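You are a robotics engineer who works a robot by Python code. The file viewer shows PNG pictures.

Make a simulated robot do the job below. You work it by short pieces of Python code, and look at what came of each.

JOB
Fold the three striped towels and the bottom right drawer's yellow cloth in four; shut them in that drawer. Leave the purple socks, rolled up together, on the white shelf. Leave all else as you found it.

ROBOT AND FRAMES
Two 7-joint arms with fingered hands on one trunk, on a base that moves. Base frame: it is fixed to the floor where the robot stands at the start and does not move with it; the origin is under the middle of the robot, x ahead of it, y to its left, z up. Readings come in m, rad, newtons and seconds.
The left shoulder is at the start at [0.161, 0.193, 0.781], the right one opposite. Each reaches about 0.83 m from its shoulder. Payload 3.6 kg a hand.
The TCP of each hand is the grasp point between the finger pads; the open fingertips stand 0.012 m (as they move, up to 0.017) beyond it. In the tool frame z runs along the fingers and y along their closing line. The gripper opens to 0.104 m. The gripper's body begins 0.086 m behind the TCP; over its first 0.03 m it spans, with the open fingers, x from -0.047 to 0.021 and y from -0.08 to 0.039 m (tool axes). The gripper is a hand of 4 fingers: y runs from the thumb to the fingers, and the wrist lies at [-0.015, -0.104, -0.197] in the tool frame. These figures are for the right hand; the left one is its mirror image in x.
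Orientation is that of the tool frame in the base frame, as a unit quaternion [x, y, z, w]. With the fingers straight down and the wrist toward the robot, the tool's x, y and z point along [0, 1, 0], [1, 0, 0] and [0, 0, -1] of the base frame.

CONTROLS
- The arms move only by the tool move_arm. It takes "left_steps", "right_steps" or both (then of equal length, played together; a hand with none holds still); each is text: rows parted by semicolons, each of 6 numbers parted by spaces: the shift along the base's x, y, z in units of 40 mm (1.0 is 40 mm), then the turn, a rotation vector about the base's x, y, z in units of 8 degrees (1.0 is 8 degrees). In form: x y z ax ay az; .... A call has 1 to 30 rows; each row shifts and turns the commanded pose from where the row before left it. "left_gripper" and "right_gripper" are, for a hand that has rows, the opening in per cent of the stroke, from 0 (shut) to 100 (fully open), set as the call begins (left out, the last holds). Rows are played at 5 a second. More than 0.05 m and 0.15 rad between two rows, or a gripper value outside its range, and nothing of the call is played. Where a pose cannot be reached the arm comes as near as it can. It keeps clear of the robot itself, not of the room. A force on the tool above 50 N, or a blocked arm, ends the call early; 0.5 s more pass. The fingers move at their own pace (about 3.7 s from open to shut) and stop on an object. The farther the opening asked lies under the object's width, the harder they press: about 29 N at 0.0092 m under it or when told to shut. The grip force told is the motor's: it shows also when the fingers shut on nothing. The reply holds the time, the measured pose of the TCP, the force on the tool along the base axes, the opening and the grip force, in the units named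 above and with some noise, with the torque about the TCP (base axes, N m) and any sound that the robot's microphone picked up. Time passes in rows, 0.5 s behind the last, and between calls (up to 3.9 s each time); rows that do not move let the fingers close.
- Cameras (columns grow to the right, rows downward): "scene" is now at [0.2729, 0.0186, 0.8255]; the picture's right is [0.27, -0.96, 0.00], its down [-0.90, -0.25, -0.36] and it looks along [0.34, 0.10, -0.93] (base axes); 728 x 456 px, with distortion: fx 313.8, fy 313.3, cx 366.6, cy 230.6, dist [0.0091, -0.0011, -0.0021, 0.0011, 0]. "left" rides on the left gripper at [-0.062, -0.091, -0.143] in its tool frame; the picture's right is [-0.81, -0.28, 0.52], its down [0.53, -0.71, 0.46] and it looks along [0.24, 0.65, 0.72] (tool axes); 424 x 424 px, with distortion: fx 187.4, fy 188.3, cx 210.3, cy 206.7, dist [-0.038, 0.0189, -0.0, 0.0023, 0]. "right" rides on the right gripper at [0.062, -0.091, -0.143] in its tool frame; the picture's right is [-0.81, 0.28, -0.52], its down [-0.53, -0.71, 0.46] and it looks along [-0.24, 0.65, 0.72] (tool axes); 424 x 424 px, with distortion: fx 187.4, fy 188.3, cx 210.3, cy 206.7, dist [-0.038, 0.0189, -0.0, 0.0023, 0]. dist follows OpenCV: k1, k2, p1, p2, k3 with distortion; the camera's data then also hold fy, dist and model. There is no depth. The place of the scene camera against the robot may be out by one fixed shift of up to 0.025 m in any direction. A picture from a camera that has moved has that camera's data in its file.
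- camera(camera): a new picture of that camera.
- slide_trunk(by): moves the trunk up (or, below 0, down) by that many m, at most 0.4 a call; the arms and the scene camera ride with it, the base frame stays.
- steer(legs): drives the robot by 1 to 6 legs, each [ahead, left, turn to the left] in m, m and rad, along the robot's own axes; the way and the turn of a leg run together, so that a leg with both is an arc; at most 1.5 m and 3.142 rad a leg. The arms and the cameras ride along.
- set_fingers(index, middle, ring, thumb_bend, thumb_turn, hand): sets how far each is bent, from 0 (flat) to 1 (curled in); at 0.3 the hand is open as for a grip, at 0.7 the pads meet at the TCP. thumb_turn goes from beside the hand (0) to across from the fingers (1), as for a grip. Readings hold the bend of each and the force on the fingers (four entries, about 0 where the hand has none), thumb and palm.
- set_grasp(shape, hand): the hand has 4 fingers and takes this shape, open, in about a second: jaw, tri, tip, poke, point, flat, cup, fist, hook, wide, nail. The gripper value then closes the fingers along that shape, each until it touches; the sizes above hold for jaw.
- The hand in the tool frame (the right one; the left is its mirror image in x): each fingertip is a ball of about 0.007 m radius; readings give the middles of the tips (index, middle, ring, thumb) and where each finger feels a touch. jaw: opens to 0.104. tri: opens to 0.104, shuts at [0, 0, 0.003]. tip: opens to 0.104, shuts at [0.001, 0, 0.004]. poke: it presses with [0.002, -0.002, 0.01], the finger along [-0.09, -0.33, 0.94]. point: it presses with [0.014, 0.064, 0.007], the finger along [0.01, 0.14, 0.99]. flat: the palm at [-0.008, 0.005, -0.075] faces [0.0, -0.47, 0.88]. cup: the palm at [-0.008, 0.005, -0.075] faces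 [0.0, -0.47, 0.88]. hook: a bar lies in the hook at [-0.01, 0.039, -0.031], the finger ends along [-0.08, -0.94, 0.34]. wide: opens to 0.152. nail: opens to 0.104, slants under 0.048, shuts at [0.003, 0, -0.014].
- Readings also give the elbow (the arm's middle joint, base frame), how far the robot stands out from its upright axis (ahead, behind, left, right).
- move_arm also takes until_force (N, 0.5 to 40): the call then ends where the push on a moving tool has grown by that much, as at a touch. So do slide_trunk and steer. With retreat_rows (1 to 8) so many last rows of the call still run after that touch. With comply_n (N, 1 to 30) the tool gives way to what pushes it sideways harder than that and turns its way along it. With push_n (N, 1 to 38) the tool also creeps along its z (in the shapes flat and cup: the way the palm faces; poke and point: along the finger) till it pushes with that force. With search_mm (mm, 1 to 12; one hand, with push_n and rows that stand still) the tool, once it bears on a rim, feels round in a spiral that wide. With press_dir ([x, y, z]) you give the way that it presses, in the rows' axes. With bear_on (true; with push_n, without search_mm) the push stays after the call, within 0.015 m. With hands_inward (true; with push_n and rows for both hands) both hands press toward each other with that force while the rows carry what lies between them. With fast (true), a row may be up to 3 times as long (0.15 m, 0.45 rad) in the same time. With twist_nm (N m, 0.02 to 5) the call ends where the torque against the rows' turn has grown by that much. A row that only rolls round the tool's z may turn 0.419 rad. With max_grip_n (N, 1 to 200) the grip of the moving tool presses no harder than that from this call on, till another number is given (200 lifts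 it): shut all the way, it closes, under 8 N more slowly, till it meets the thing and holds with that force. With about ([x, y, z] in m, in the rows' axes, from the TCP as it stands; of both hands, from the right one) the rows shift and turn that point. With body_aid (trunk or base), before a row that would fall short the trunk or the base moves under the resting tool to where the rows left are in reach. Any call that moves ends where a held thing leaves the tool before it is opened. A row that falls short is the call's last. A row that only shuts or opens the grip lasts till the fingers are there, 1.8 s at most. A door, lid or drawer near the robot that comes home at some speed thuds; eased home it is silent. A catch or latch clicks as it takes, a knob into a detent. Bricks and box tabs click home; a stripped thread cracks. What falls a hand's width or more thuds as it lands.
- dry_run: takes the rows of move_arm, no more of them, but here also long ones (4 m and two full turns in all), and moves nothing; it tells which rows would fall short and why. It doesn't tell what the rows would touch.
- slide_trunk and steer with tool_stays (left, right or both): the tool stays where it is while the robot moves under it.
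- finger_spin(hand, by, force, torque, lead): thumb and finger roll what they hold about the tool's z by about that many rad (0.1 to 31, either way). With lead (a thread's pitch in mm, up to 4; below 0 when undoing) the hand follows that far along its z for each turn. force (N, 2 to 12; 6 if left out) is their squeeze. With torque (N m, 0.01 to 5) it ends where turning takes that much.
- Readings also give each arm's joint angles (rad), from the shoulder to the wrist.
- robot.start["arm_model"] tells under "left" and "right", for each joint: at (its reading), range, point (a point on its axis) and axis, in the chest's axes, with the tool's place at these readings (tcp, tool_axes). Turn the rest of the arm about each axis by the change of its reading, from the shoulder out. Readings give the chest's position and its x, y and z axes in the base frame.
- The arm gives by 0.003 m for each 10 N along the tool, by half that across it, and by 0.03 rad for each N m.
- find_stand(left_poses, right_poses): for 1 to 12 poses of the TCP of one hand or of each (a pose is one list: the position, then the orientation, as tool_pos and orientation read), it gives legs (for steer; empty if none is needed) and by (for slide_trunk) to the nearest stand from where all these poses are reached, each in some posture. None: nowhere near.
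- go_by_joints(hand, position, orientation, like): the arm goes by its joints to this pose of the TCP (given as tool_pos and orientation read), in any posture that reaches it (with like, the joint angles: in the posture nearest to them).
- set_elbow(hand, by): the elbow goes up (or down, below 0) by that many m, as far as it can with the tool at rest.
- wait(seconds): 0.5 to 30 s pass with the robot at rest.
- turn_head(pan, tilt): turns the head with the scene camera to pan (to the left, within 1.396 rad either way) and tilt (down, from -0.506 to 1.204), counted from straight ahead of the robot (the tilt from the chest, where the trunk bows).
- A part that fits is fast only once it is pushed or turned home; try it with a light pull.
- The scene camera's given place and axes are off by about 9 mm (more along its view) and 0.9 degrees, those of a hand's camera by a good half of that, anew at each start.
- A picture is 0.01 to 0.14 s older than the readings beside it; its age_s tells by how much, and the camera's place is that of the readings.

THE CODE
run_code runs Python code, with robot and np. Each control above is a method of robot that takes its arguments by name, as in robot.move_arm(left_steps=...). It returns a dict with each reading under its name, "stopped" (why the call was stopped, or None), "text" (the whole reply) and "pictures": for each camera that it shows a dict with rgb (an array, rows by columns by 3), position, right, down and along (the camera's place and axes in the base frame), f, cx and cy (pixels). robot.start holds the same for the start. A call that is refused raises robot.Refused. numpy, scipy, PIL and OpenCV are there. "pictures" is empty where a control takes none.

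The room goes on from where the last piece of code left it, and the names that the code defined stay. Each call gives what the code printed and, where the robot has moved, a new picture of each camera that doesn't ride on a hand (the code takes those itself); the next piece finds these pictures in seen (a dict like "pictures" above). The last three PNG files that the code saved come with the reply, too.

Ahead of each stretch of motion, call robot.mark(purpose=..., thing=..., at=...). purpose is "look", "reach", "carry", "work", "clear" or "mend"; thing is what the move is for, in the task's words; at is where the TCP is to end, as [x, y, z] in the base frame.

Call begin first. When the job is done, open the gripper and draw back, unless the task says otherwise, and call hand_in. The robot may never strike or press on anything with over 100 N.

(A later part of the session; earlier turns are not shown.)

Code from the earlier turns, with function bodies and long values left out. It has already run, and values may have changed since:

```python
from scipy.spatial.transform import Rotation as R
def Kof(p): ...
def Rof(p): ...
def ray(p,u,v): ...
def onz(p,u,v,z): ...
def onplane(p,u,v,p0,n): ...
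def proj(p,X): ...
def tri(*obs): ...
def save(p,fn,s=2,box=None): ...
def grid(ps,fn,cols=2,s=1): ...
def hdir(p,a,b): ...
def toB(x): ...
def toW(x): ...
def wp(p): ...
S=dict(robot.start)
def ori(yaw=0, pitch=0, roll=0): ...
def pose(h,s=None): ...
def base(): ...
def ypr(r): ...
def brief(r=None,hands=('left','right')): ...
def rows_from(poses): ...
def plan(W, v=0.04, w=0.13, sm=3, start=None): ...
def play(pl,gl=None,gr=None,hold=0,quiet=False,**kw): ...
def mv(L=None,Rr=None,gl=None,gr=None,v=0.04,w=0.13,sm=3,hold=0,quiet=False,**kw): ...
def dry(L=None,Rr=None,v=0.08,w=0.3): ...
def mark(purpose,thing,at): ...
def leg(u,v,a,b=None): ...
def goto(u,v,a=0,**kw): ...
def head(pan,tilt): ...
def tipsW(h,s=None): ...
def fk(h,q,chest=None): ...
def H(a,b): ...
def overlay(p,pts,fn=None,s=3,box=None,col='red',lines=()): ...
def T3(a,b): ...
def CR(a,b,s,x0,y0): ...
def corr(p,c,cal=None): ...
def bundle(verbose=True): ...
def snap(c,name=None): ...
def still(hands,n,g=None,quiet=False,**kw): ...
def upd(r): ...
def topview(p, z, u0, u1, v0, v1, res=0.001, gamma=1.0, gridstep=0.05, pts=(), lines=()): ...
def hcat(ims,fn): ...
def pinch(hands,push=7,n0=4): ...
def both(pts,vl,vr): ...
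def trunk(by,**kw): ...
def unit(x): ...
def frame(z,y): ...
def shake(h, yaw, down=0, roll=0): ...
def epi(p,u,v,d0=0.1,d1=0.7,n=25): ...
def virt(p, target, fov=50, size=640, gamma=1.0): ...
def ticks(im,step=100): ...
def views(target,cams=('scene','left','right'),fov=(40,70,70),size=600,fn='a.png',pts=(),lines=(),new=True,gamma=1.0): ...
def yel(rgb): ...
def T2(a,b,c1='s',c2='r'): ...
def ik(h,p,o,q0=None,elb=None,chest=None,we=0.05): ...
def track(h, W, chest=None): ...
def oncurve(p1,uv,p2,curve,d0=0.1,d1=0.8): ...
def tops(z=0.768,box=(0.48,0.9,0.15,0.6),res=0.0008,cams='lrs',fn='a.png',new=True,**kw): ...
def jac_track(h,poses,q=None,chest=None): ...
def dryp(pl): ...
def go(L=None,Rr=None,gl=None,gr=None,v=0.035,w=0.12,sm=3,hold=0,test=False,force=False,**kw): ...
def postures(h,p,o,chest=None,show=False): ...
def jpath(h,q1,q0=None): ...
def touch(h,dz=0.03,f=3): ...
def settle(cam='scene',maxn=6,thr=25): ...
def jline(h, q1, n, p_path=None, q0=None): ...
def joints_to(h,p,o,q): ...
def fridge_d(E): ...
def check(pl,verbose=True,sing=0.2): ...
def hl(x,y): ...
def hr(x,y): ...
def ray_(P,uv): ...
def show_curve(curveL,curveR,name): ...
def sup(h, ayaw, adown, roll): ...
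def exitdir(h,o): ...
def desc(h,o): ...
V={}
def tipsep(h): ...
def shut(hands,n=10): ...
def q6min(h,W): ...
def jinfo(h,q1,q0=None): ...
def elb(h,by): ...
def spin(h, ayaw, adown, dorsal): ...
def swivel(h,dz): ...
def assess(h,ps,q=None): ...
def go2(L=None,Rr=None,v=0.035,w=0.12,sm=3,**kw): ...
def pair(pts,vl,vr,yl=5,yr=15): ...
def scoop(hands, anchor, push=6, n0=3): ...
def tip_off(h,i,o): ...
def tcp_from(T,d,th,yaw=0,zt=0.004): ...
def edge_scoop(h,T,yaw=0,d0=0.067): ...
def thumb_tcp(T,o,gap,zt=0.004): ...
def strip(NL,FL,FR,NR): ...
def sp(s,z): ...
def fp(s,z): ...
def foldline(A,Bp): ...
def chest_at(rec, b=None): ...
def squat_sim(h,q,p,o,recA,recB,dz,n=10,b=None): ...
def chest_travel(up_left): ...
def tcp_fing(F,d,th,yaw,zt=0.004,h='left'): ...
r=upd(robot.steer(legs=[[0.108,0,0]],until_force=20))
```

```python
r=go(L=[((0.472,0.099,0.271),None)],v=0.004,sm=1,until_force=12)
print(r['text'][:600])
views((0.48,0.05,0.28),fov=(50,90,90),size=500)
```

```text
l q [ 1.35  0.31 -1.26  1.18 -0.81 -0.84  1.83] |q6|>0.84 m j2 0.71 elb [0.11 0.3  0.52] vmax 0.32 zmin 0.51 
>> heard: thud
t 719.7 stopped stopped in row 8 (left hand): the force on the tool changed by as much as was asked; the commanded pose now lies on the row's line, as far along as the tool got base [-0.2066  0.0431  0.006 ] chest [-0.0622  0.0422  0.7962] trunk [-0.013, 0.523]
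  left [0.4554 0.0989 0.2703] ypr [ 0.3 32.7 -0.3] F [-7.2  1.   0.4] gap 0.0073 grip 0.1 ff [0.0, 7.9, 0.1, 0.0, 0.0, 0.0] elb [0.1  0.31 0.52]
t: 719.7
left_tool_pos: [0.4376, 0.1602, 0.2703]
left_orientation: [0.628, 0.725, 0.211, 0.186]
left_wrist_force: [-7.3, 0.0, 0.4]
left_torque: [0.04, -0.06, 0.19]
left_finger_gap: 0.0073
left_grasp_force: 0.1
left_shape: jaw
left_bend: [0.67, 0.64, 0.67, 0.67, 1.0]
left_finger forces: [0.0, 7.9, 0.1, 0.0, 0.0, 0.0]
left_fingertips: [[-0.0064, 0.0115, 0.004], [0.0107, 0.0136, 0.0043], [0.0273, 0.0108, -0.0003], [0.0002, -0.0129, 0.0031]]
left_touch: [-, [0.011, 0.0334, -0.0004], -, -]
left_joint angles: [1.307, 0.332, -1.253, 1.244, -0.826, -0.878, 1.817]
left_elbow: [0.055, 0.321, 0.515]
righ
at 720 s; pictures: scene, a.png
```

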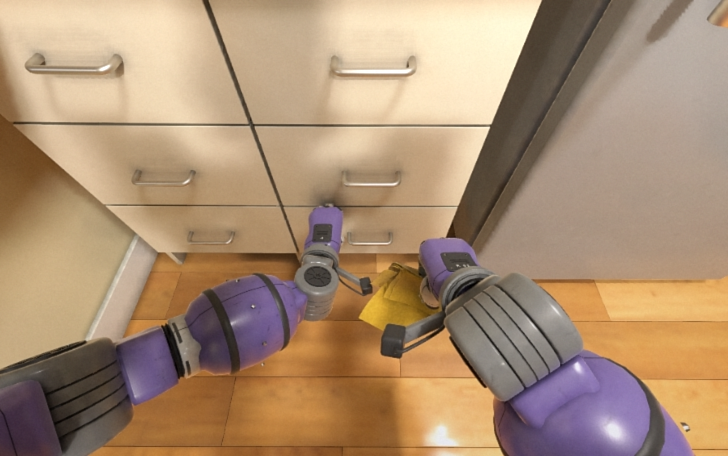

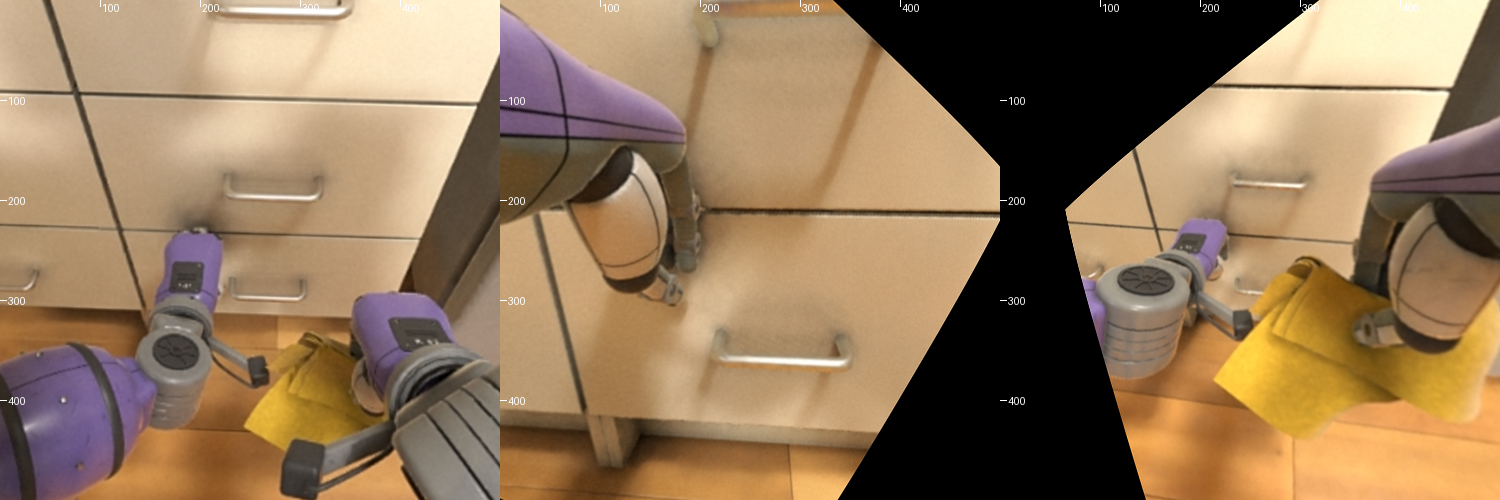

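```python
for tgt,o in [((0.37,0.11,0.30),ori(0,30)),((0.35,0.11,0.36),ori(0,35)),((0.33,0.11,0.40),ori(0,40)),((0.36,0.11,0.40),ori(0,30))]:
    print(tgt); go(L=[((0.41,0.10,0.28),None),(tgt,o)],test=True)
```

```text
(0.37, 0.11, 0.3)
  l q [ 1.17  0.52 -1.27  1.68 -0.75 -1.08  1.65] |q6|>0.90 m j2 0.75 elb [0.05 0.37 0.52] vmax 0.37 zmin 0.51 
test True True
(0.35, 0.11, 0.36)
  l q [ 1.14  0.59 -1.27  1.92 -0.81 -1.2   1.59] |q6|>0.90 m j4 0.60 elb [0.04 0.39 0.52] vmax 0.39 zmin 0.51 
test True True
(0.33, 0.11, 0.4)
  l q [ 1.11  0.63 -1.28  2.05 -0.91 -1.28  1.56] |q6|>0.90 m j4 0.46 elb [0.03 0.4  0.53] vmax 0.40 zmin 0.51 
test True True
(0.36, 0.11, 0.4)
  l q [ 1.22  0.62 -1.22  2.06 -0.57 -1.28  1.41] |q6|>0.90 m j4 0.45 elb [0.06 0.39 0.54] vmax 0.39 zmin 0.51 
test True True
at 720 s; pictures: scene
```

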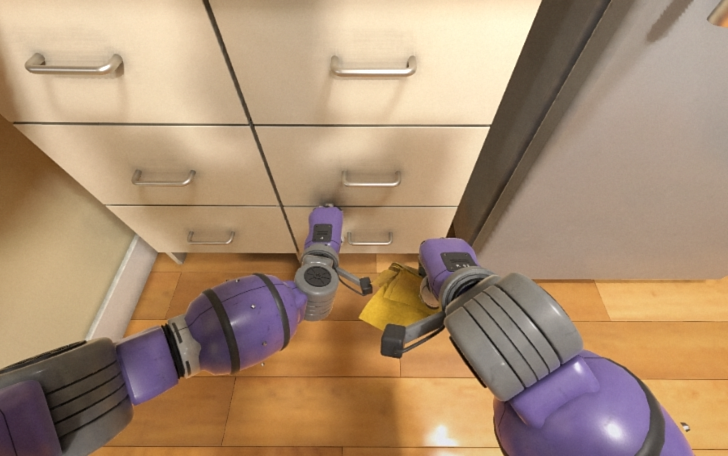

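```python
def stand_sim(h,q,p,o,a=0.523,b=0.013,n=12):
    out=[]
    for f in np.linspace(0,1,n+1)[1:]:
        ul=a+(b-a)*f
        q,e,pts=jac_track(h,[(np.array(p)+[0,0,a-ul],o)],q,chest_travel(ul))[0]; out.append((q,e,pts[3]))
    print(h,'end q',np.round(q,2),'err %.3f'%max(x[1] for x in out),'min|q6| %.2f'%min(abs(x[0][5]) for x in out),'elbows',np.round([x[2] for x in out[1::2]],2).tolist()); return q
for tgt,o in [((0.37,0.11,0.30),ori(0,30)),((0.36,0.08,0.36),ori(0,40)),((0.36,0.08,0.40),ori(0,50)),((0.36,0.07,0.40),ori(-20,55))]:
    pl=plan({'left':[((0.41,0.10,0.28),None),(tgt,o)]},0.035,0.12,3); a=assess('left',pl['left']); print(tgt,a['e'].round(2))
    stand_sim('left',a['q'],tgt,o)
p,o=pose('right'); stand_sim('right',np.array(S['right_joint angles']),p,o)
```

```text
(0.37, 0.11, 0.3) [0.05 0.37 0.52]
left end q [ 0.88  0.31 -1.42  1.1  -0.57 -0.8   1.83] err 0.000 min|q6| 0.80 elbows [[0.05, 0.36, 0.6], [0.04, 0.36, 0.69], [0.04, 0.35, 0.78], [0.03, 0.34, 0.87], [0.03, 0.34, 0.97], [0.01, 0.31, 1.07]]
(0.36, 0.08, 0.36) [0.05 0.36 0.51]
left end q [ 0.87  0.33 -1.42  1.3  -0.72 -1.    1.84] err 0.000 min|q6| 1.00 elbows [[0.04, 0.35, 0.6], [0.04, 0.35, 0.69], [0.03, 0.35, 0.78], [0.03, 0.34, 0.87], [0.02, 0.34, 0.96], [0.0, 0.31, 1.07]]
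(0.36, 0.08, 0.4) [0.04 0.36 0.51]
left end q [ 0.86  0.36 -1.44  1.36 -0.9  -1.09  1.92] err 0.000 min|q6| 1.09 elbows [[0.04, 0.36, 0.6], [0.03, 0.35, 0.69], [0.03, 0.35, 0.78], [0.02, 0.35, 0.87], [0.02, 0.34, 0.96], [-0.0, 0.32, 1.07]]
(0.36, 0.07, 0.4) [0.05 0.41 0.54]
left end q [ 0.92  0.47 -1.54  1.3  -1.27 -0.81  2.33] err 0.000 min|q6| 0.81 elbows [[0.05, 0.4, 0.63], [0.04, 0.4, 0.71], [0.03, 0.39, 0.8], [0.03, 0.39, 0.89], [0.02, 0.38, 0.98], [0.0, 0.35, 1.09]]
right end q [ 0.49  0.35 -0.58  1.94  0.07 -1.44  0.65] err 0.000 min|q6| 1.44 elbows [[-0.06, -0.25, 0.57], [-0.06, -0.24, 0.65], [-0.06, -0.24, 0.74], [-0.06, -0.24, 0.83], [-0.06, -0.24, 0.92], [-0.08, -0.24, 1.03]]
at 720 s; pictures: none, as the robot has not moved
```

```python
for tgt,o in [((0.36,0.11,0.38),ori(20,45)),((0.36,0.10,0.38),ori(28,45)),((0.36,0.09,0.36),ori(25,40))]:
    pl=plan({'left':[((0.41,0.10,0.28),None),(tgt,o)]},0.035,0.12,3); a=assess('left',pl['left']); print(tgt,a['e'].round(2),a['q'].round(2))
    stand_sim('left',a['q'],tgt,o)
    go(L=[((0.41,0.10,0.28),None),(tgt,o)],test=True)
```

```text
(0.36, 0.11, 0.38) [0.04 0.31 0.49] [ 1.1   0.34 -1.23  1.73 -1.06 -1.54  1.63]
left end q [ 0.81  0.2  -1.31  1.21 -0.79 -1.33  1.83] err 0.000 min|q6| 1.33 elbows [[0.04, 0.31, 0.58], [0.03, 0.31, 0.67], [0.02, 0.3, 0.76], [0.02, 0.3, 0.85], [0.02, 0.29, 0.94], [-0.0, 0.27, 1.06]]
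  l q [ 1.1   0.34 -1.23  1.73 -1.06 -1.54  1.63] |q6|>0.90 m j6 0.47 elb [0.04 0.31 0.49] vmax 0.33 zmin 0.49 
test True True
(0.36, 0.1, 0.38) [0.05 0.27 0.49] [ 1.11  0.21 -1.21  1.62 -1.09 -1.66  1.63]
left end q [ 0.82  0.06 -1.26  1.06 -0.81 -1.43  1.83] err 0.000 min|q6| 1.43 elbows [[0.04, 0.27, 0.58], [0.04, 0.27, 0.66], [0.03, 0.26, 0.76], [0.02, 0.26, 0.85], [0.02, 0.25, 0.94], [-0.0, 0.23, 1.06]]
  l q [ 1.11  0.21 -1.21  1.62 -1.09 -1.66  1.63] |q6|>0.91 m j6 0.34 elb [0.05 0.27 0.49] vmax 0.33 zmin 0.49 
test True True
(0.36, 0.09, 0.36) [0.05 0.28 0.49] [ 1.11  0.22 -1.21  1.62 -1.   -1.6   1.63]
left end q [ 0.82  0.06 -1.27  1.05 -0.73 -1.35  1.82] err 0.000 min|q6| 1.35 elbows [[0.04, 0.27, 0.58], [0.04, 0.27, 0.67], [0.03, 0.27, 0.76], [0.02, 0.26, 0.85], [0.02, 0.26, 0.94], [-0.0, 0.23, 1.06]]
  l q [ 1.11  0.22 -1.21  1.62 -1.   -1.6   1.63] |q6|>0.90 m j6 0.41 elb [0.05 0.28 0.49] vmax 0.33 zmin 0.49 
test True True
at 720 s; pictures: scene
```

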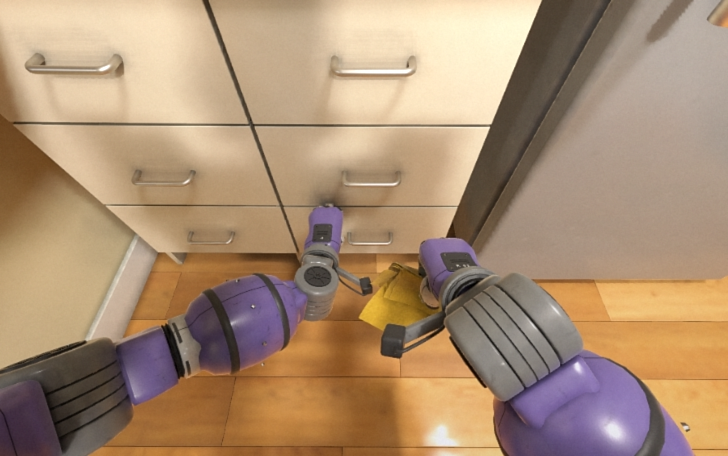

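```python
mark('clear','bottom right drawer',(0.37,0.135,0.39))
go(L=[((0.41,0.105,0.28),None),((0.37,0.135,0.39),ori(22,44))],gl=40)
mark('carry','yellow cloth',(0.64,0.07,0.93))
trunk(0.4)
```

```text
l q [ 1.12  0.39 -1.2   1.79 -1.   -1.55  1.61] |q6|>0.90 m j6 0.46 elb [0.05 0.33 0.5 ] vmax 0.34 zmin 0.50 
t 721.9 stopped None base [-0.2067  0.0431  0.006 ] chest [-0.0622  0.0422  0.7962] trunk [-0.013, 0.523]
  left [0.3727 0.1356 0.3908] ypr [21.6 43.7 -0.1] F [ 1.8 -0.3  1.2] gap 0.0408 grip 0.0 ff [0.0, 0.1, 0.0, 0.0, 0.1, 0.0] elb [0.05 0.33 0.5 ]
t 727.2 stopped None base [-0.2067  0.0431  0.006 ] chest [-0.1599  0.0419  1.19  ] trunk [-0.413, 0.123]
  left [0.3728 0.1357 0.7894] ypr [21.9 43.7  0.1] F [ 1.6 -0.5  1. ] gap 0.0408 grip 0.0 ff [0.0, 0.1, 0.0, 0.0, 0.1, 0.1] elb [-0.07  0.23  0.88]
  right [ 0.2502 -0.0544  0.815 ] ypr [ 0.6  2.5 -0.1] F [ 0.2 -1.3 -0.1] gap 0.0073 grip 29.2 ff [0.0, 0.0, 0.0, 0.0, 0.0, 0.1] elb [-0.1  -0.17  0.87]
[0.62, 0.26, 0.26, 0.28] [0.8816, 0.1238, -0.4554]
at 727 s; pictures: scene
```

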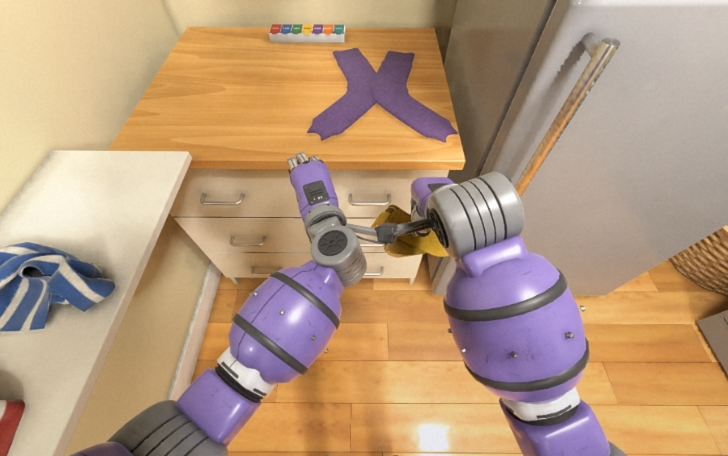

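```python
trunk(0.11)
goto(0.184,0.168,0)
head(0.15,0.85)
```

```text
t 729.1 stopped None base [-0.2068  0.0432  0.006 ] chest [-0.2148  0.0417  1.3051] trunk [-0.523, 0.013]
  left [0.372  0.1351 0.8984] ypr [21.7 43.7  0. ] F [ 1.4 -0.2  1.2] gap 0.0408 grip 0.0 ff [0.0, 0.0, 0.0, 0.1, 0.1, 0.0] elb [-0.09  0.19  1.01]
  right [ 0.2496 -0.0546  0.9241] ypr [0.6 2.5 0.1] F [ 0.5 -1.3  0.2] gap 0.0073 grip 29.1 ff [0.0, 0.0, 0.0, 0.1, 0.0, 0.1] elb [-0.12 -0.15  1.  ]
[0.62, 0.26, 0.26, 0.26] [0.9748, 0.1369, -0.176]
t 732.1 stopped None base [ 0.1913  0.1574 -0.008 ] chest [0.184  0.1621 1.3051] trunk [-0.523, 0.013]
  left [0.7725 0.2473 0.9005] ypr [20.8 43.9 -0.1] F [ 1.6 -0.7  0.6] gap 0.0408 grip 0.0 ff [0.0, 0.1, 0.0, 0.0, 0.1, 0.1] elb [0.31 0.31 1.01]
  right [0.6478 0.0593 0.9259] ypr [-0.1  2.8 -0. ] F [ 0.3 -1.2 -0.1] gap 0.0073 grip 28.9 ff [0.1, 0.0, 0.0, 0.1, 0.0, 0.0] elb [ 0.28 -0.03  1.  ]
at 733 s; pictures: scene
```

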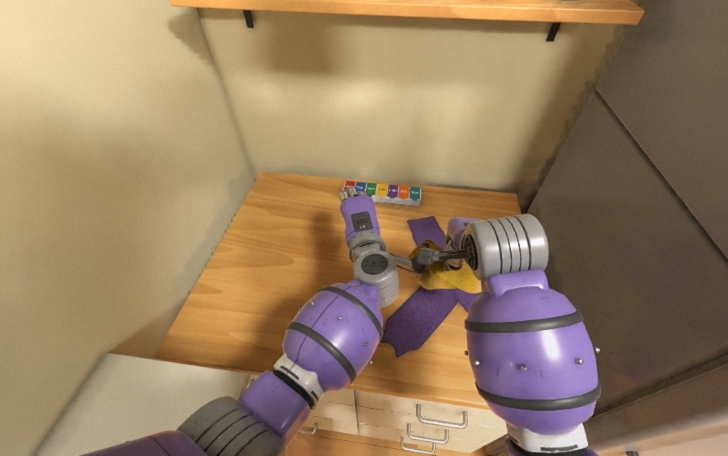

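```python
for oR in (ori(5,12),ori(10,20)):
  for oL in (shake('left',-60,15),shake('left',-70,25)):
    go2(L=[((0.76,0.33,0.95),None),((0.69,0.36,1.04),oL)],Rr=[((0.66,0.07,1.0),None),((0.70,0.14,1.15),oR)],test=True)
views((0.65,0.1,0.85),fov=(40,70,70),size=560)
```

```text
l q [ 0.12  0.68 -0.11  1.92  0.87 -0.36  1.22] |q6|>0.36 m j2 0.31 elb [0.22 0.55 1.06] vmax 0.55 zmin 1.00 
  r q [ 0.86 -0.18 -0.35  1.95 -0.16 -1.82  0.22] |q6|>1.46 m j6 0.18 elb [0.42 0.03 1.08] fr 0.24 
test True True
  l q [ 0.22  0.69 -0.06  1.88  1.15 -0.65  0.85] |q6|>0.65 m j2 0.31 elb [0.25 0.55 1.06] vmax 0.55 zmin 1.00 
  r q [ 0.86 -0.18 -0.35  1.95 -0.16 -1.82  0.22] |q6|>1.45 m j6 0.18 elb [0.42 0.03 1.08] fr 0.24 
test True True
  l q [ 0.12  0.68 -0.11  1.92  0.87 -0.36  1.22] |q6|>0.36 m j2 0.31 elb [0.22 0.55 1.06] vmax 0.55 zmin 1.00 
  r q [ 0.77 -0.13 -0.36  2.05 -0.1  -1.67  0.17] |q6|>1.46 m j2 0.27 elb [0.4  0.02 1.06] fr 0.24 
test True True
  l q [ 0.22  0.69 -0.06  1.88  1.15 -0.65  0.85] |q6|>0.65 m j2 0.31 elb [0.25 0.55 1.06] vmax 0.55 zmin 1.00 
  r q [ 0.77 -0.13 -0.36  2.05 -0.1  -1.67  0.17] |q6|>1.45 m j2 0.27 elb [0.4  0.02 1.06] fr 0.24 
test True True
at 733 s; pictures: scene, a.png
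```

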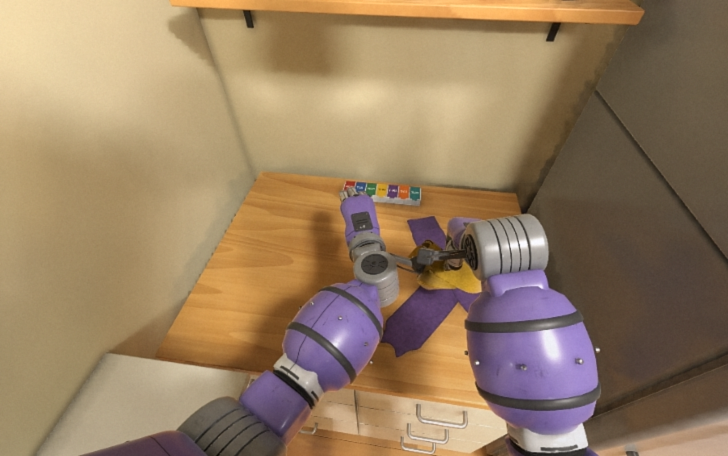

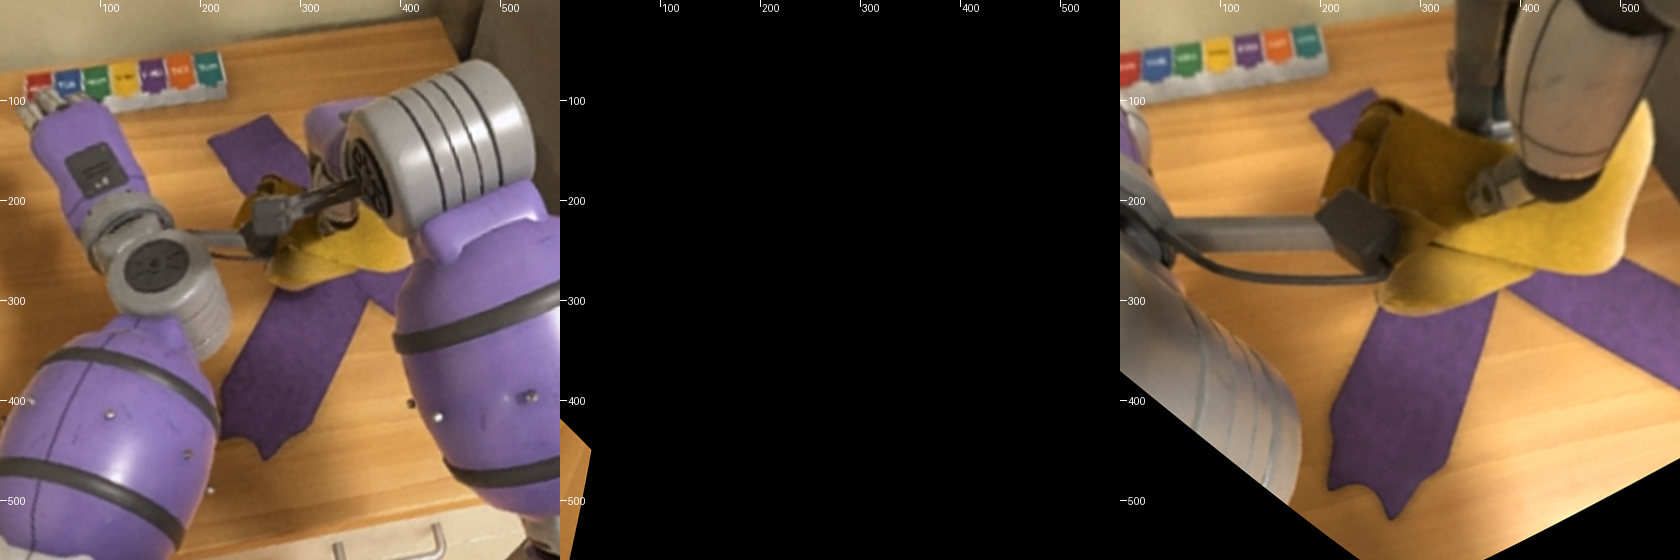

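```python
mark('reach','yellow cloth corner',(0.69,0.36,1.04))
go2(L=[((0.76,0.31,0.93),None),((0.68,0.36,1.04),shake('left',-70,22))],Rr=[((0.65,0.06,0.95),None),((0.70,0.14,1.15),ori(5,10))],gl=45)
settle()
views((0.68,0.19,1.08),fov=(50,60,80),size=600)
```

```text
l q [ 0.18  0.81 -0.14  1.89  1.24 -0.47  0.89] |q6|>0.47 m j2 0.31 elb [0.24 0.58 1.08] vmax 0.58 zmin 0.99 
  r q [ 0.88 -0.19 -0.34  1.92 -0.16 -1.85  0.21] |q6|>1.44 m j6 0.15 elb [0.42 0.04 1.09] fr 0.24 
>> the left forearm leant on something, up to 22 N
t 737.5 stopped None base [ 0.1916  0.1575 -0.008 ] chest [0.1828 0.1594 1.3053] trunk [-0.523, 0.013]
  left [0.6791 0.3564 1.0396] ypr [ 20.2  -0.3 -67.9] F [-1.3 -1.9 -1.2] gap 0.0455 grip 0.1 ff [0.0, 0.0, 0.0, 0.0, 0.1, 0.1] elb [0.26 0.62 1.15]
  right [0.6993 0.1396 1.1501] ypr [ 4.9 10.2  0.1] F [ 0.1 -0.9  0.3] gap 0.0049 grip 28.3 ff [0.0, 0.1, 0.0, 0.0, 0.0, 0.1] elb [ 0.46 -0.08  1.14]
>> the left forearm leant on something, up to 21 N
moving px 100
>> the left forearm leant on something, up to 20 N
moving px 25
>> the left forearm leant on something, up to 20 N
moving px 0
at 740 s; pictures: scene, a.png
```

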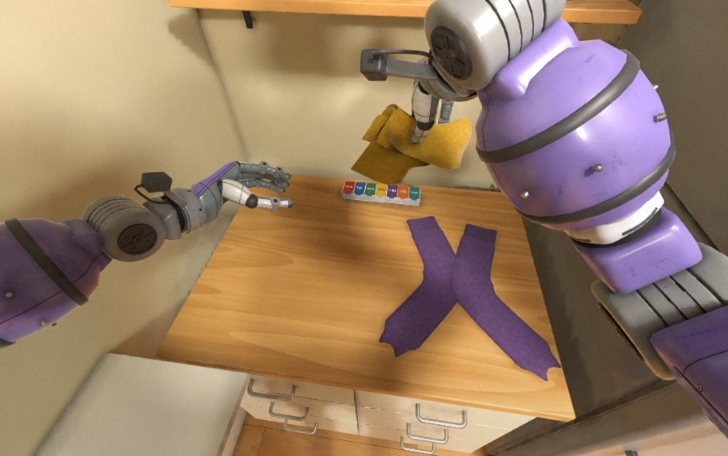

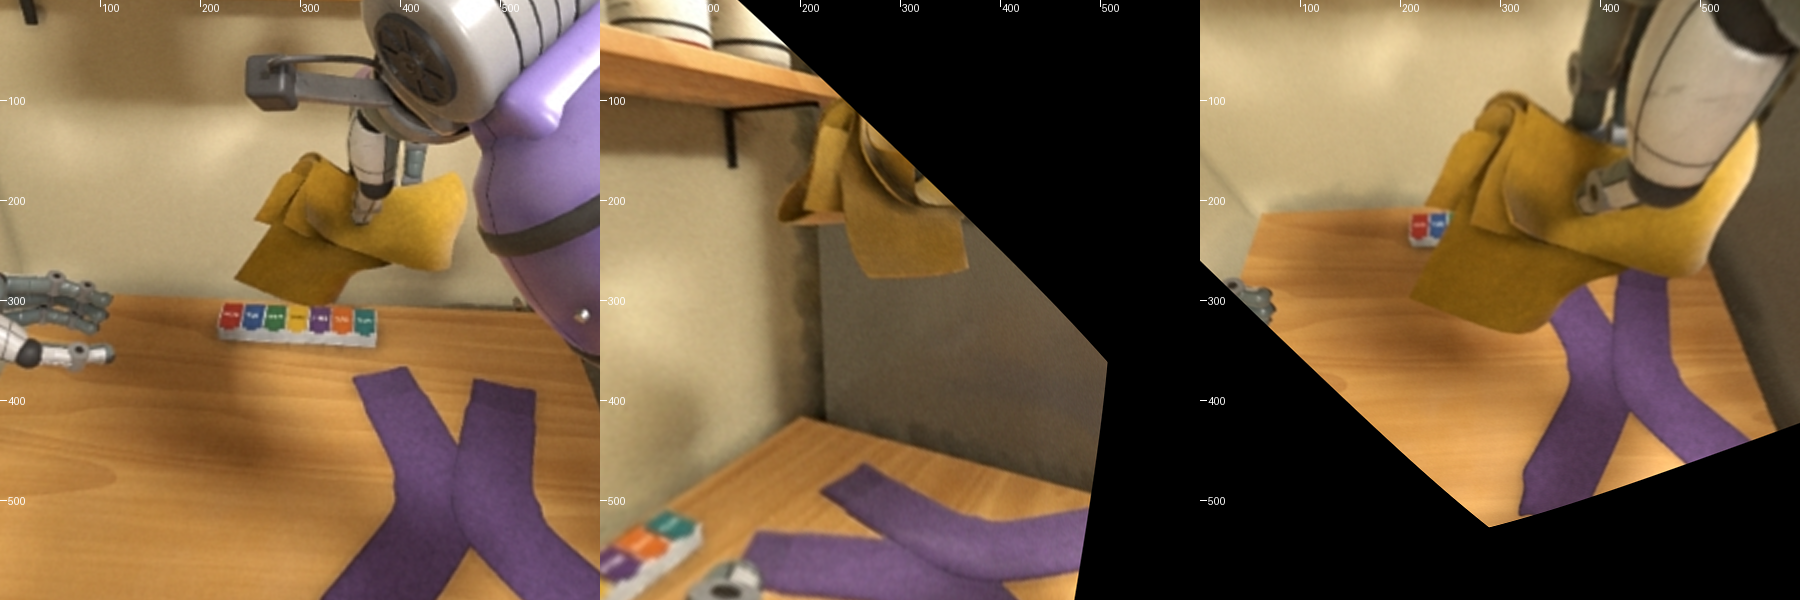

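```python
mark('mend','left elbow off the wall',pose('left')[0])
for dz in (-0.08,-0.1,-0.12):
    q,d=swivel('left',dz); print(d,q.round(2),fk('left',q)[2][3].round(3))
elb('left',-0.11)
brief(); print(S['text'][:200] if 'text' in S else '')
```

```text
-0.07996188353662825 [ 0.17  0.73 -0.07  1.89  1.23 -0.56  0.83] [0.235 0.558 1.068]
-0.09866176034570318 [ 0.17  0.62  0.01  1.89  1.21 -0.66  0.76] [0.234 0.534 1.049]
-0.11971346429518159 [ 0.18  0.48  0.12  1.89  1.18 -0.8   0.68] [0.236 0.5   1.028]
>> the left forearm leant on something, up to 20 N
left elbow [0.236 0.518 1.036] [0.175, 0.543, 0.077, 1.887, 1.194, -0.742, 0.71] None
t 741.3 stopped None base [ 0.1916  0.1575 -0.008 ] chest [0.1832 0.1624 1.3055] trunk [-0.523, 0.013]
  left [0.68   0.3595 1.0393] ypr [ 20.    0.  -67.9] F [-1.1 -2.  -1. ] gap 0.0455 grip 0.1 ff [0.0, 0.1, 0.0, 0.0, 0.1, 0.0] elb [0.24 0.52 1.04]
  right [0.6995 0.1428 1.1494] ypr [ 4.9 10.1  0. ] F [-0.2 -1.3  0.6] gap 0.0049 grip 29.4 ff [0.0, 0.1, 0.1, 0.1, 0.0, 0.1] elb [ 0.46 -0.08  1.14]
t: 741.3
left_tool_pos: [0.6245, 0.449, 1.0393]
left_orientation: [0.428, 0.71, -0.288, 0.478]
left_wrist_force: [-0.8, -2.1, -1.0]
left_torque: [0.04, -0.09, 0.35]
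left_finger_gap: 0.0455
left_grasp_
at 741 s; pictures: scene
```

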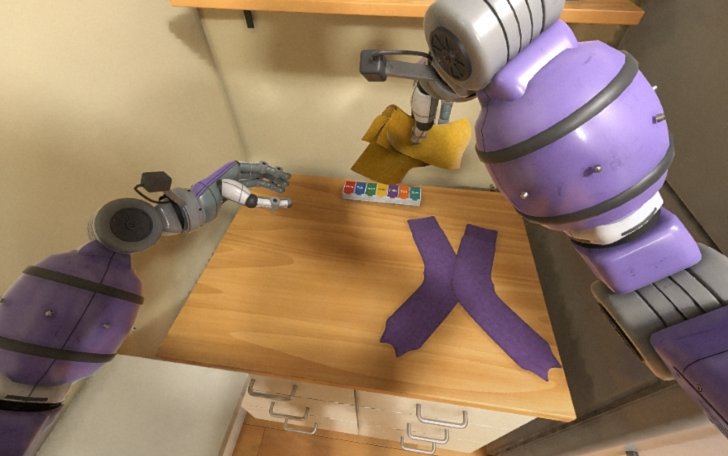

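```python
views((0.68,0.2,1.08),fov=(28,40,50),size=640)
```

```text
at 742 s; pictures: a.png
```

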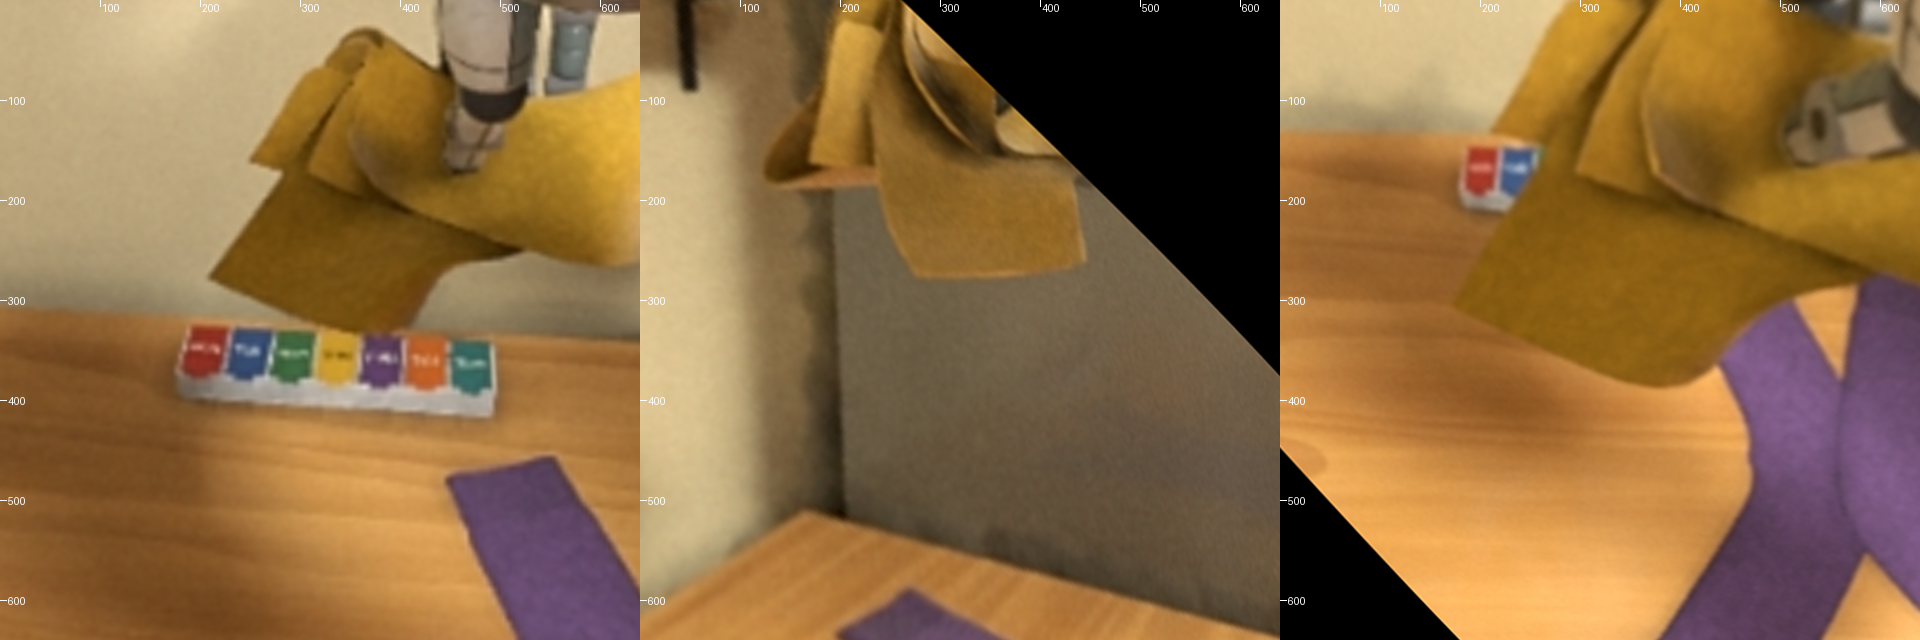

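```python
C,e=tri((V['s'],208,276),(V['l'],277,275),(V['r'],173,303)); print(C,e)
print(tri((V['s'],208,276),(V['l'],277,275)), tri((V['r'],173,303),(V['l'],277,275)))
Hm,e=tri((V['s'],395,332),(V['l'],446,262),(V['r'],410,380)); print(Hm,e)
print(oncurve(V['s'],[(282,175)],V['l'],[(277,275),(250,225),(238,185),(233,120)]) if False else '')
print(tri((V['s'],250,160),(V['l'],170,162),(V['r'],210,133)))
print(tri((V['s'],308,172),(V['r'],296,173)))
```

```text
[0.6716 0.2407 1.1034] [0.0012, 0.0018, 0.0007]
(array([0.6711, 0.2407, 1.1034]), [0.0015, 0.0015]) (array([0.6714, 0.2405, 1.1028]), [0.0012, 0.0012])
[0.6521 0.1725 1.0969] [0.0028, 0.002, 0.0025]
(array([0.7117, 0.2298, 1.1291]), [0.0015, 0.0012, 0.0006])
(array([0.6854, 0.2051, 1.1437]), [0.0005, 0.0005])
at 742 s; pictures: none, as the robot has not moved
```

```python
sd=oncurve(V['s'],(275,185),V['l'],[(277,275),(252,230),(240,190),(233,120)]); print(sd)
hem=(Hm-C)/np.linalg.norm(Hm-C); side=(sd[0][0]-C); side/=np.linalg.norm(side); nrm=np.cross(hem,side); print(hem,side,nrm,hem@side)
G=C+0.021*hem+0.019*side; print(G)
for yaw,dn,ro in [(-80,0,0),(-90,0,0),(-90,0,-15),(-85,10,-15)]:
    o=shake('left',yaw,dn,ro); print(yaw,dn,ro,o.as_matrix()[:,1].round(2))
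    z=o.as_matrix()[:,2]
    go(L=[(G-0.06*z,o),(G,o)],test=True)
```

```text
[(array([0.6968, 0.2182, 1.1299]), np.float64(0.8))]
[-0.2728 -0.9576 -0.0921] [ 0.5887 -0.5241  0.6154] [-0.6376  0.1137  0.7068] 0.28462065902464007
[0.677  0.2106 1.1132]
-80 0 0 [0.98 0.17 0.  ]
  l q [ 0.29  0.29 -0.11  1.92  1.29 -0.65  0.72] |q6|>0.65 m j4 0.59 elb [0.27 0.44 1.01] vmax 0.52 zmin 1.01 
test True True
-90 0 0 [1. 0. 0.]
  l q [ 0.39  0.34 -0.12  1.78  1.56 -0.79  0.53] |q6|>0.74 m j4 0.63 elb [0.3  0.45 1.02] vmax 0.52 zmin 1.02 
test True True
-90 0 -15 [ 0.97  0.   -0.26]
  l q [ 0.43  0.39 -0.15  1.84  1.38 -0.88  0.96] |q6|>0.76 m j4 0.63 elb [0.31 0.47 1.03] vmax 0.52 zmin 1.03 
test True True
-85 10 -15 [ 0.96  0.13 -0.25]
  l q [ 0.44  0.39 -0.16  1.97  1.06 -0.97  1.18] |q6|>0.77 m j4 0.54 elb [0.31 0.47 1.03] vmax 0.52 zmin 1.03 
test True True
at 742 s; pictures: scene
```

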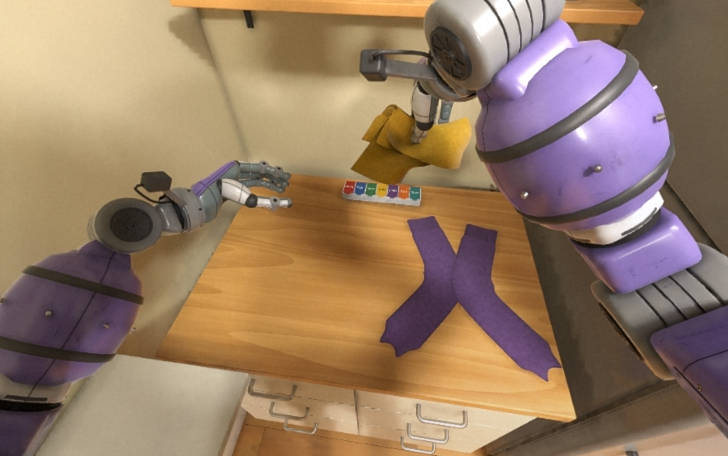

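```python
o=shake('left',-92,0,-28); z=o.as_matrix()[:,2]; G=np.array([0.678,0.216,1.115])
mark('reach','yellow cloth corner',G)
go(L=[(G-0.06*z,o),(G,o)],gl=33,v=[0.03,0.02])
views(G,fov=(28,40,50),size=640,pts=[G])
```

```text
l q [ 0.5   0.43 -0.16  1.82  1.35 -1.04  1.22] |q6|>0.77 m j4 0.63 elb [0.33 0.48 1.04] vmax 0.52 zmin 1.04 
t 744.9 stopped None base [ 0.1916  0.1575 -0.008 ] chest [0.1834 0.1621 1.3055] trunk [-0.523, 0.013]
  left [0.6783 0.2156 1.1154] ypr [ 88.6 -90.5 -62. ] F [-1.9 -2.2 -1.6] gap 0.0343 grip 0.1 ff [0.0, 0.0, 0.0, 0.0, 0.0, 0.0] elb [0.33 0.48 1.04]
at 745 s; pictures: scene, a.png
```

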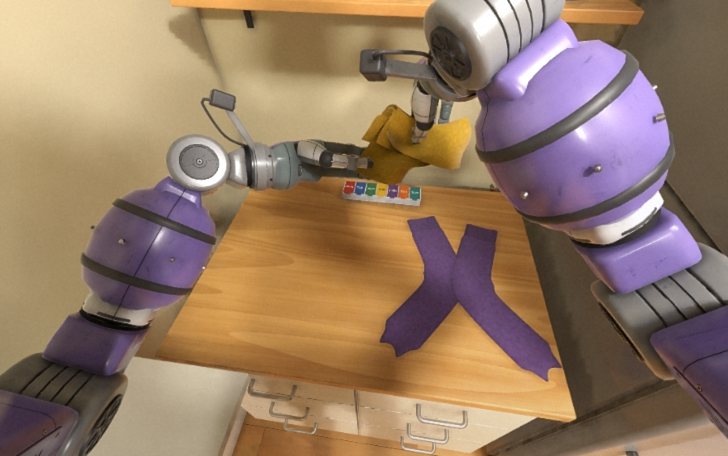

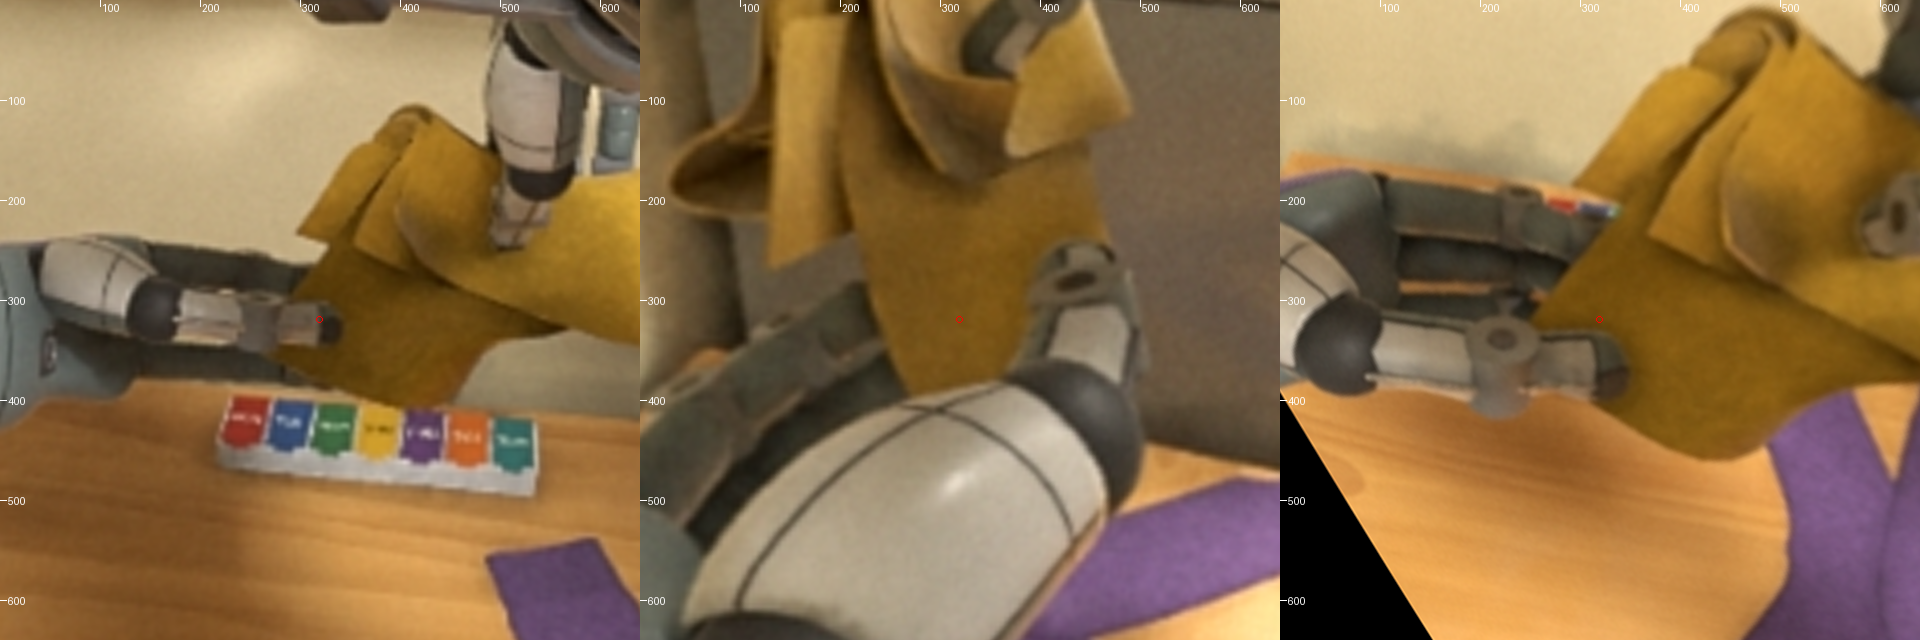

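```python
shut(['left'],7)
views(G,fov=(28,40,50),size=500,pts=[G])
for yaw,pit,ro in [(10,28,-42),(0,28,-42),(-10,28,-42)]:
    go(L=[((0.70,0.27,1.16),R.concatenate([o,ori(yaw,pit,ro)]).mean()),((0.75,0.29,1.19),ori(yaw,pit,ro))],Rr=[((0.69,0.08,1.17),ori(10,20)),((0.62,0.03,1.05),shake('right',34,25,6))],test=True)
```

```text
t 748.4 stopped None base [ 0.1916  0.1575 -0.008 ] chest [0.1833 0.1622 1.3055] trunk [-0.523, 0.013]
  left [0.6787 0.2163 1.1149] ypr [ 88.5 -90.2 -61.8] F [ 0.7 -2.1 -1.6] gap 0.0 grip 29.0 ff [0.1, 0.0, 0.1, 0.0, 0.1, 0.1] elb [0.32 0.48 1.04]
  tipsep left [0.0118 0.0077 0.0073]
  l q [ 0.79  0.56 -0.42  2.11  0.25 -1.24  1.35] |q6|>1.03 m j4 0.40 elb [0.38 0.51 1.1 ] vmax 0.52 zmin 1.04 
  r q [-0.07  0.18 -0.26  2.36 -0.41 -0.89  1.7 ] |q6|>0.89 m j4 0.12 elb [ 0.15 -0.08  1.  ] fr 0.07 ['FRIDGE']
test False True
  l q [ 0.77  0.61 -0.34  2.05  0.51 -1.09  1.15] |q6|>1.03 m j4 0.46 elb [0.38 0.52 1.1 ] vmax 0.53 zmin 1.04 
  r q [-0.07  0.18 -0.26  2.36 -0.41 -0.89  1.7 ] |q6|>0.89 m j4 0.12 elb [ 0.15 -0.08  1.  ] fr 0.07 ['FRIDGE']
test False True
  l q [ 0.78  0.63 -0.3   1.95  0.79 -1.    0.9 ] |q6|>1.00 m j4 0.56 elb [0.38 0.53 1.11] vmax 0.53 zmin 1.04 
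  r q [-0.07  0.18 -0.26  2.36 -0.41 -0.89  1.7 ] |q6|>0.89 m j4 0.12 elb [ 0.15 -0.08  1.  ] fr 0.07 ['FRIDGE']
test False True
at 748 s; pictures: scene, a.png
```

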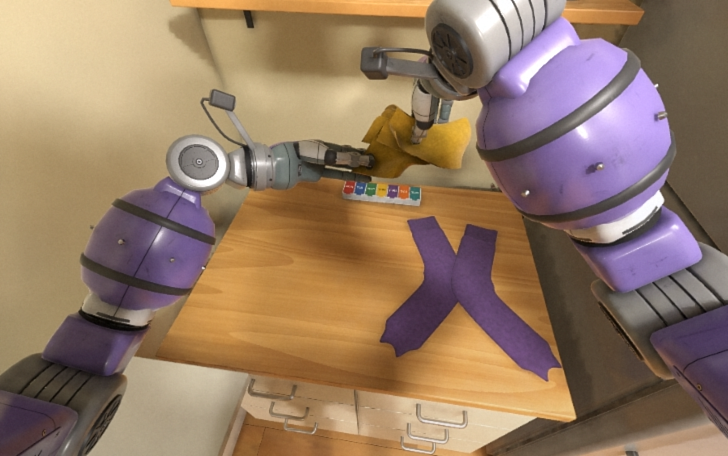

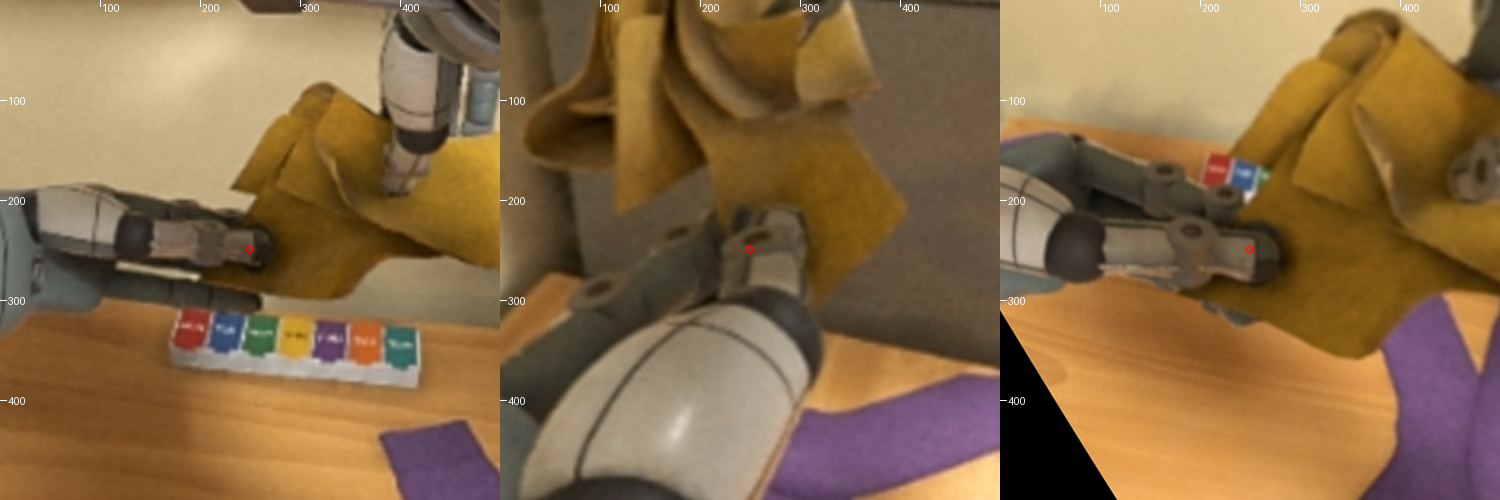

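```python
oH=ori(10,28,-42); oM=R.concatenate([o,oH]).mean()
def showE(h,W,v=0.035,w=0.12):
    pl=plan({h:W},v,w,3); T=jac_track(h,pl[h][1:]); print(np.round([t[2][3] for t in T[::2]],2).tolist())
for W in ([((0.70,0.12,1.16),ori(10,20)),((0.66,0.10,1.03),shake('right',34,25,6))],
          [((0.70,0.12,1.16),ori(10,20)),((0.68,0.10,1.02),shake('right',30,30,25))],
          [((0.70,0.12,1.16),ori(10,20)),((0.69,0.10,1.02),ori(25,45))]):
    showE('right',W); go2(Rr=W,test=True)
```

```text
[[0.46, -0.09, 1.14], [0.44, -0.12, 1.12], [0.41, -0.13, 1.09], [0.37, -0.13, 1.06], [0.33, -0.12, 1.03], [0.29, -0.1, 1.01], [0.25, -0.08, 1.0], [0.21, -0.06, 0.99]]
would lower right -0.029
  r q [ 0.11  0.11 -0.48  2.13 -0.65 -0.94  1.89] |q6|>0.94 m j6 0.23 elb [ 0.21 -0.05  0.99] fr 0.10 ['FRIDGE']
test False True
[[0.46, -0.09, 1.14], [0.44, -0.12, 1.12], [0.39, -0.13, 1.08], [0.35, -0.13, 1.04], [0.3, -0.12, 1.02], [0.25, -0.09, 1.0], [0.23, -0.07, 0.99]]
would lower right -0.029
  r q [ 0.18  0.18 -0.53  2.03 -0.75 -0.84  1.78] |q6|>0.84 m j6 0.23 elb [ 0.23 -0.07  0.99] fr 0.10 ['FRIDGE']
test False True
[[0.46, -0.09, 1.14], [0.43, -0.13, 1.11], [0.36, -0.18, 1.07], [0.3, -0.2, 1.05]]
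would lower right -0.049
  r q [ 0.43  0.6  -0.67  2.   -0.16 -0.49  0.79] |q6|>0.49 m j6 0.23 elb [ 0.29 -0.19  1.05] fr 0.08 ['FRIDGE']
test False True
at 748 s; pictures: scene
```

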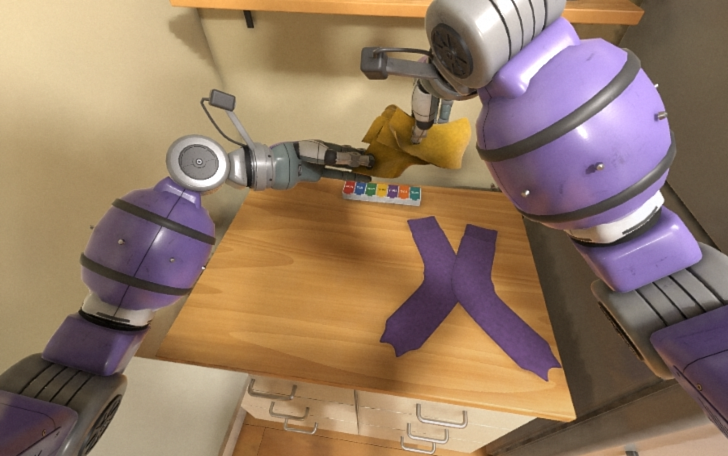

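```python
for W in ([((0.69,0.135,1.15),ori(5,12)),((0.66,0.12,1.07),shake('right',18,40,35)),((0.66,0.11,1.02),shake('right',30,25,6))],
          [((0.69,0.135,1.15),ori(5,12)),((0.65,0.13,1.06),shake('right',12,45,45)),((0.66,0.11,1.02),shake('right',30,25,6))]):
    showE('right',W); go(Rr=W,test=True)
print(R.concatenate([ori(5,12)]).as_matrix()[0].round(2), shake('right',12,45,45).as_matrix().round(2))
```

```text
[[0.46, -0.09, 1.13], [0.43, -0.1, 1.11], [0.4, -0.11, 1.07], [0.36, -0.11, 1.05], [0.33, -0.1, 1.02], [0.3, -0.1, 1.01], [0.27, -0.1, 1.0], [0.26, -0.1, 1.0]]
  r q [ 0.3   0.3  -0.76  2.07 -0.75 -1.19  2.25] |q6|>1.19 m j6 0.21 elb [ 0.26 -0.1   1.  ] fr 0.12 
test True True
[[0.46, -0.09, 1.13], [0.43, -0.1, 1.11], [0.4, -0.1, 1.07], [0.37, -0.1, 1.05], [0.34, -0.1, 1.03], [0.31, -0.1, 1.02], [0.29, -0.11, 1.01], [0.27, -0.11, 1.01]]
  r q [ 0.34  0.34 -0.82  2.07 -0.74 -1.24  2.3 ] |q6|>1.24 m j6 0.20 elb [ 0.27 -0.12  1.01] fr 0.13 
test True True
[[-0.09  0.97  0.21]
 [ 1.    0.09  0.02]
 [ 0.    0.21 -0.98]] [[ 0.34  0.64  0.69]
 [ 0.8  -0.59  0.15]
 [ 0.5   0.5  -0.71]]
at 748 s; pictures: scene
```

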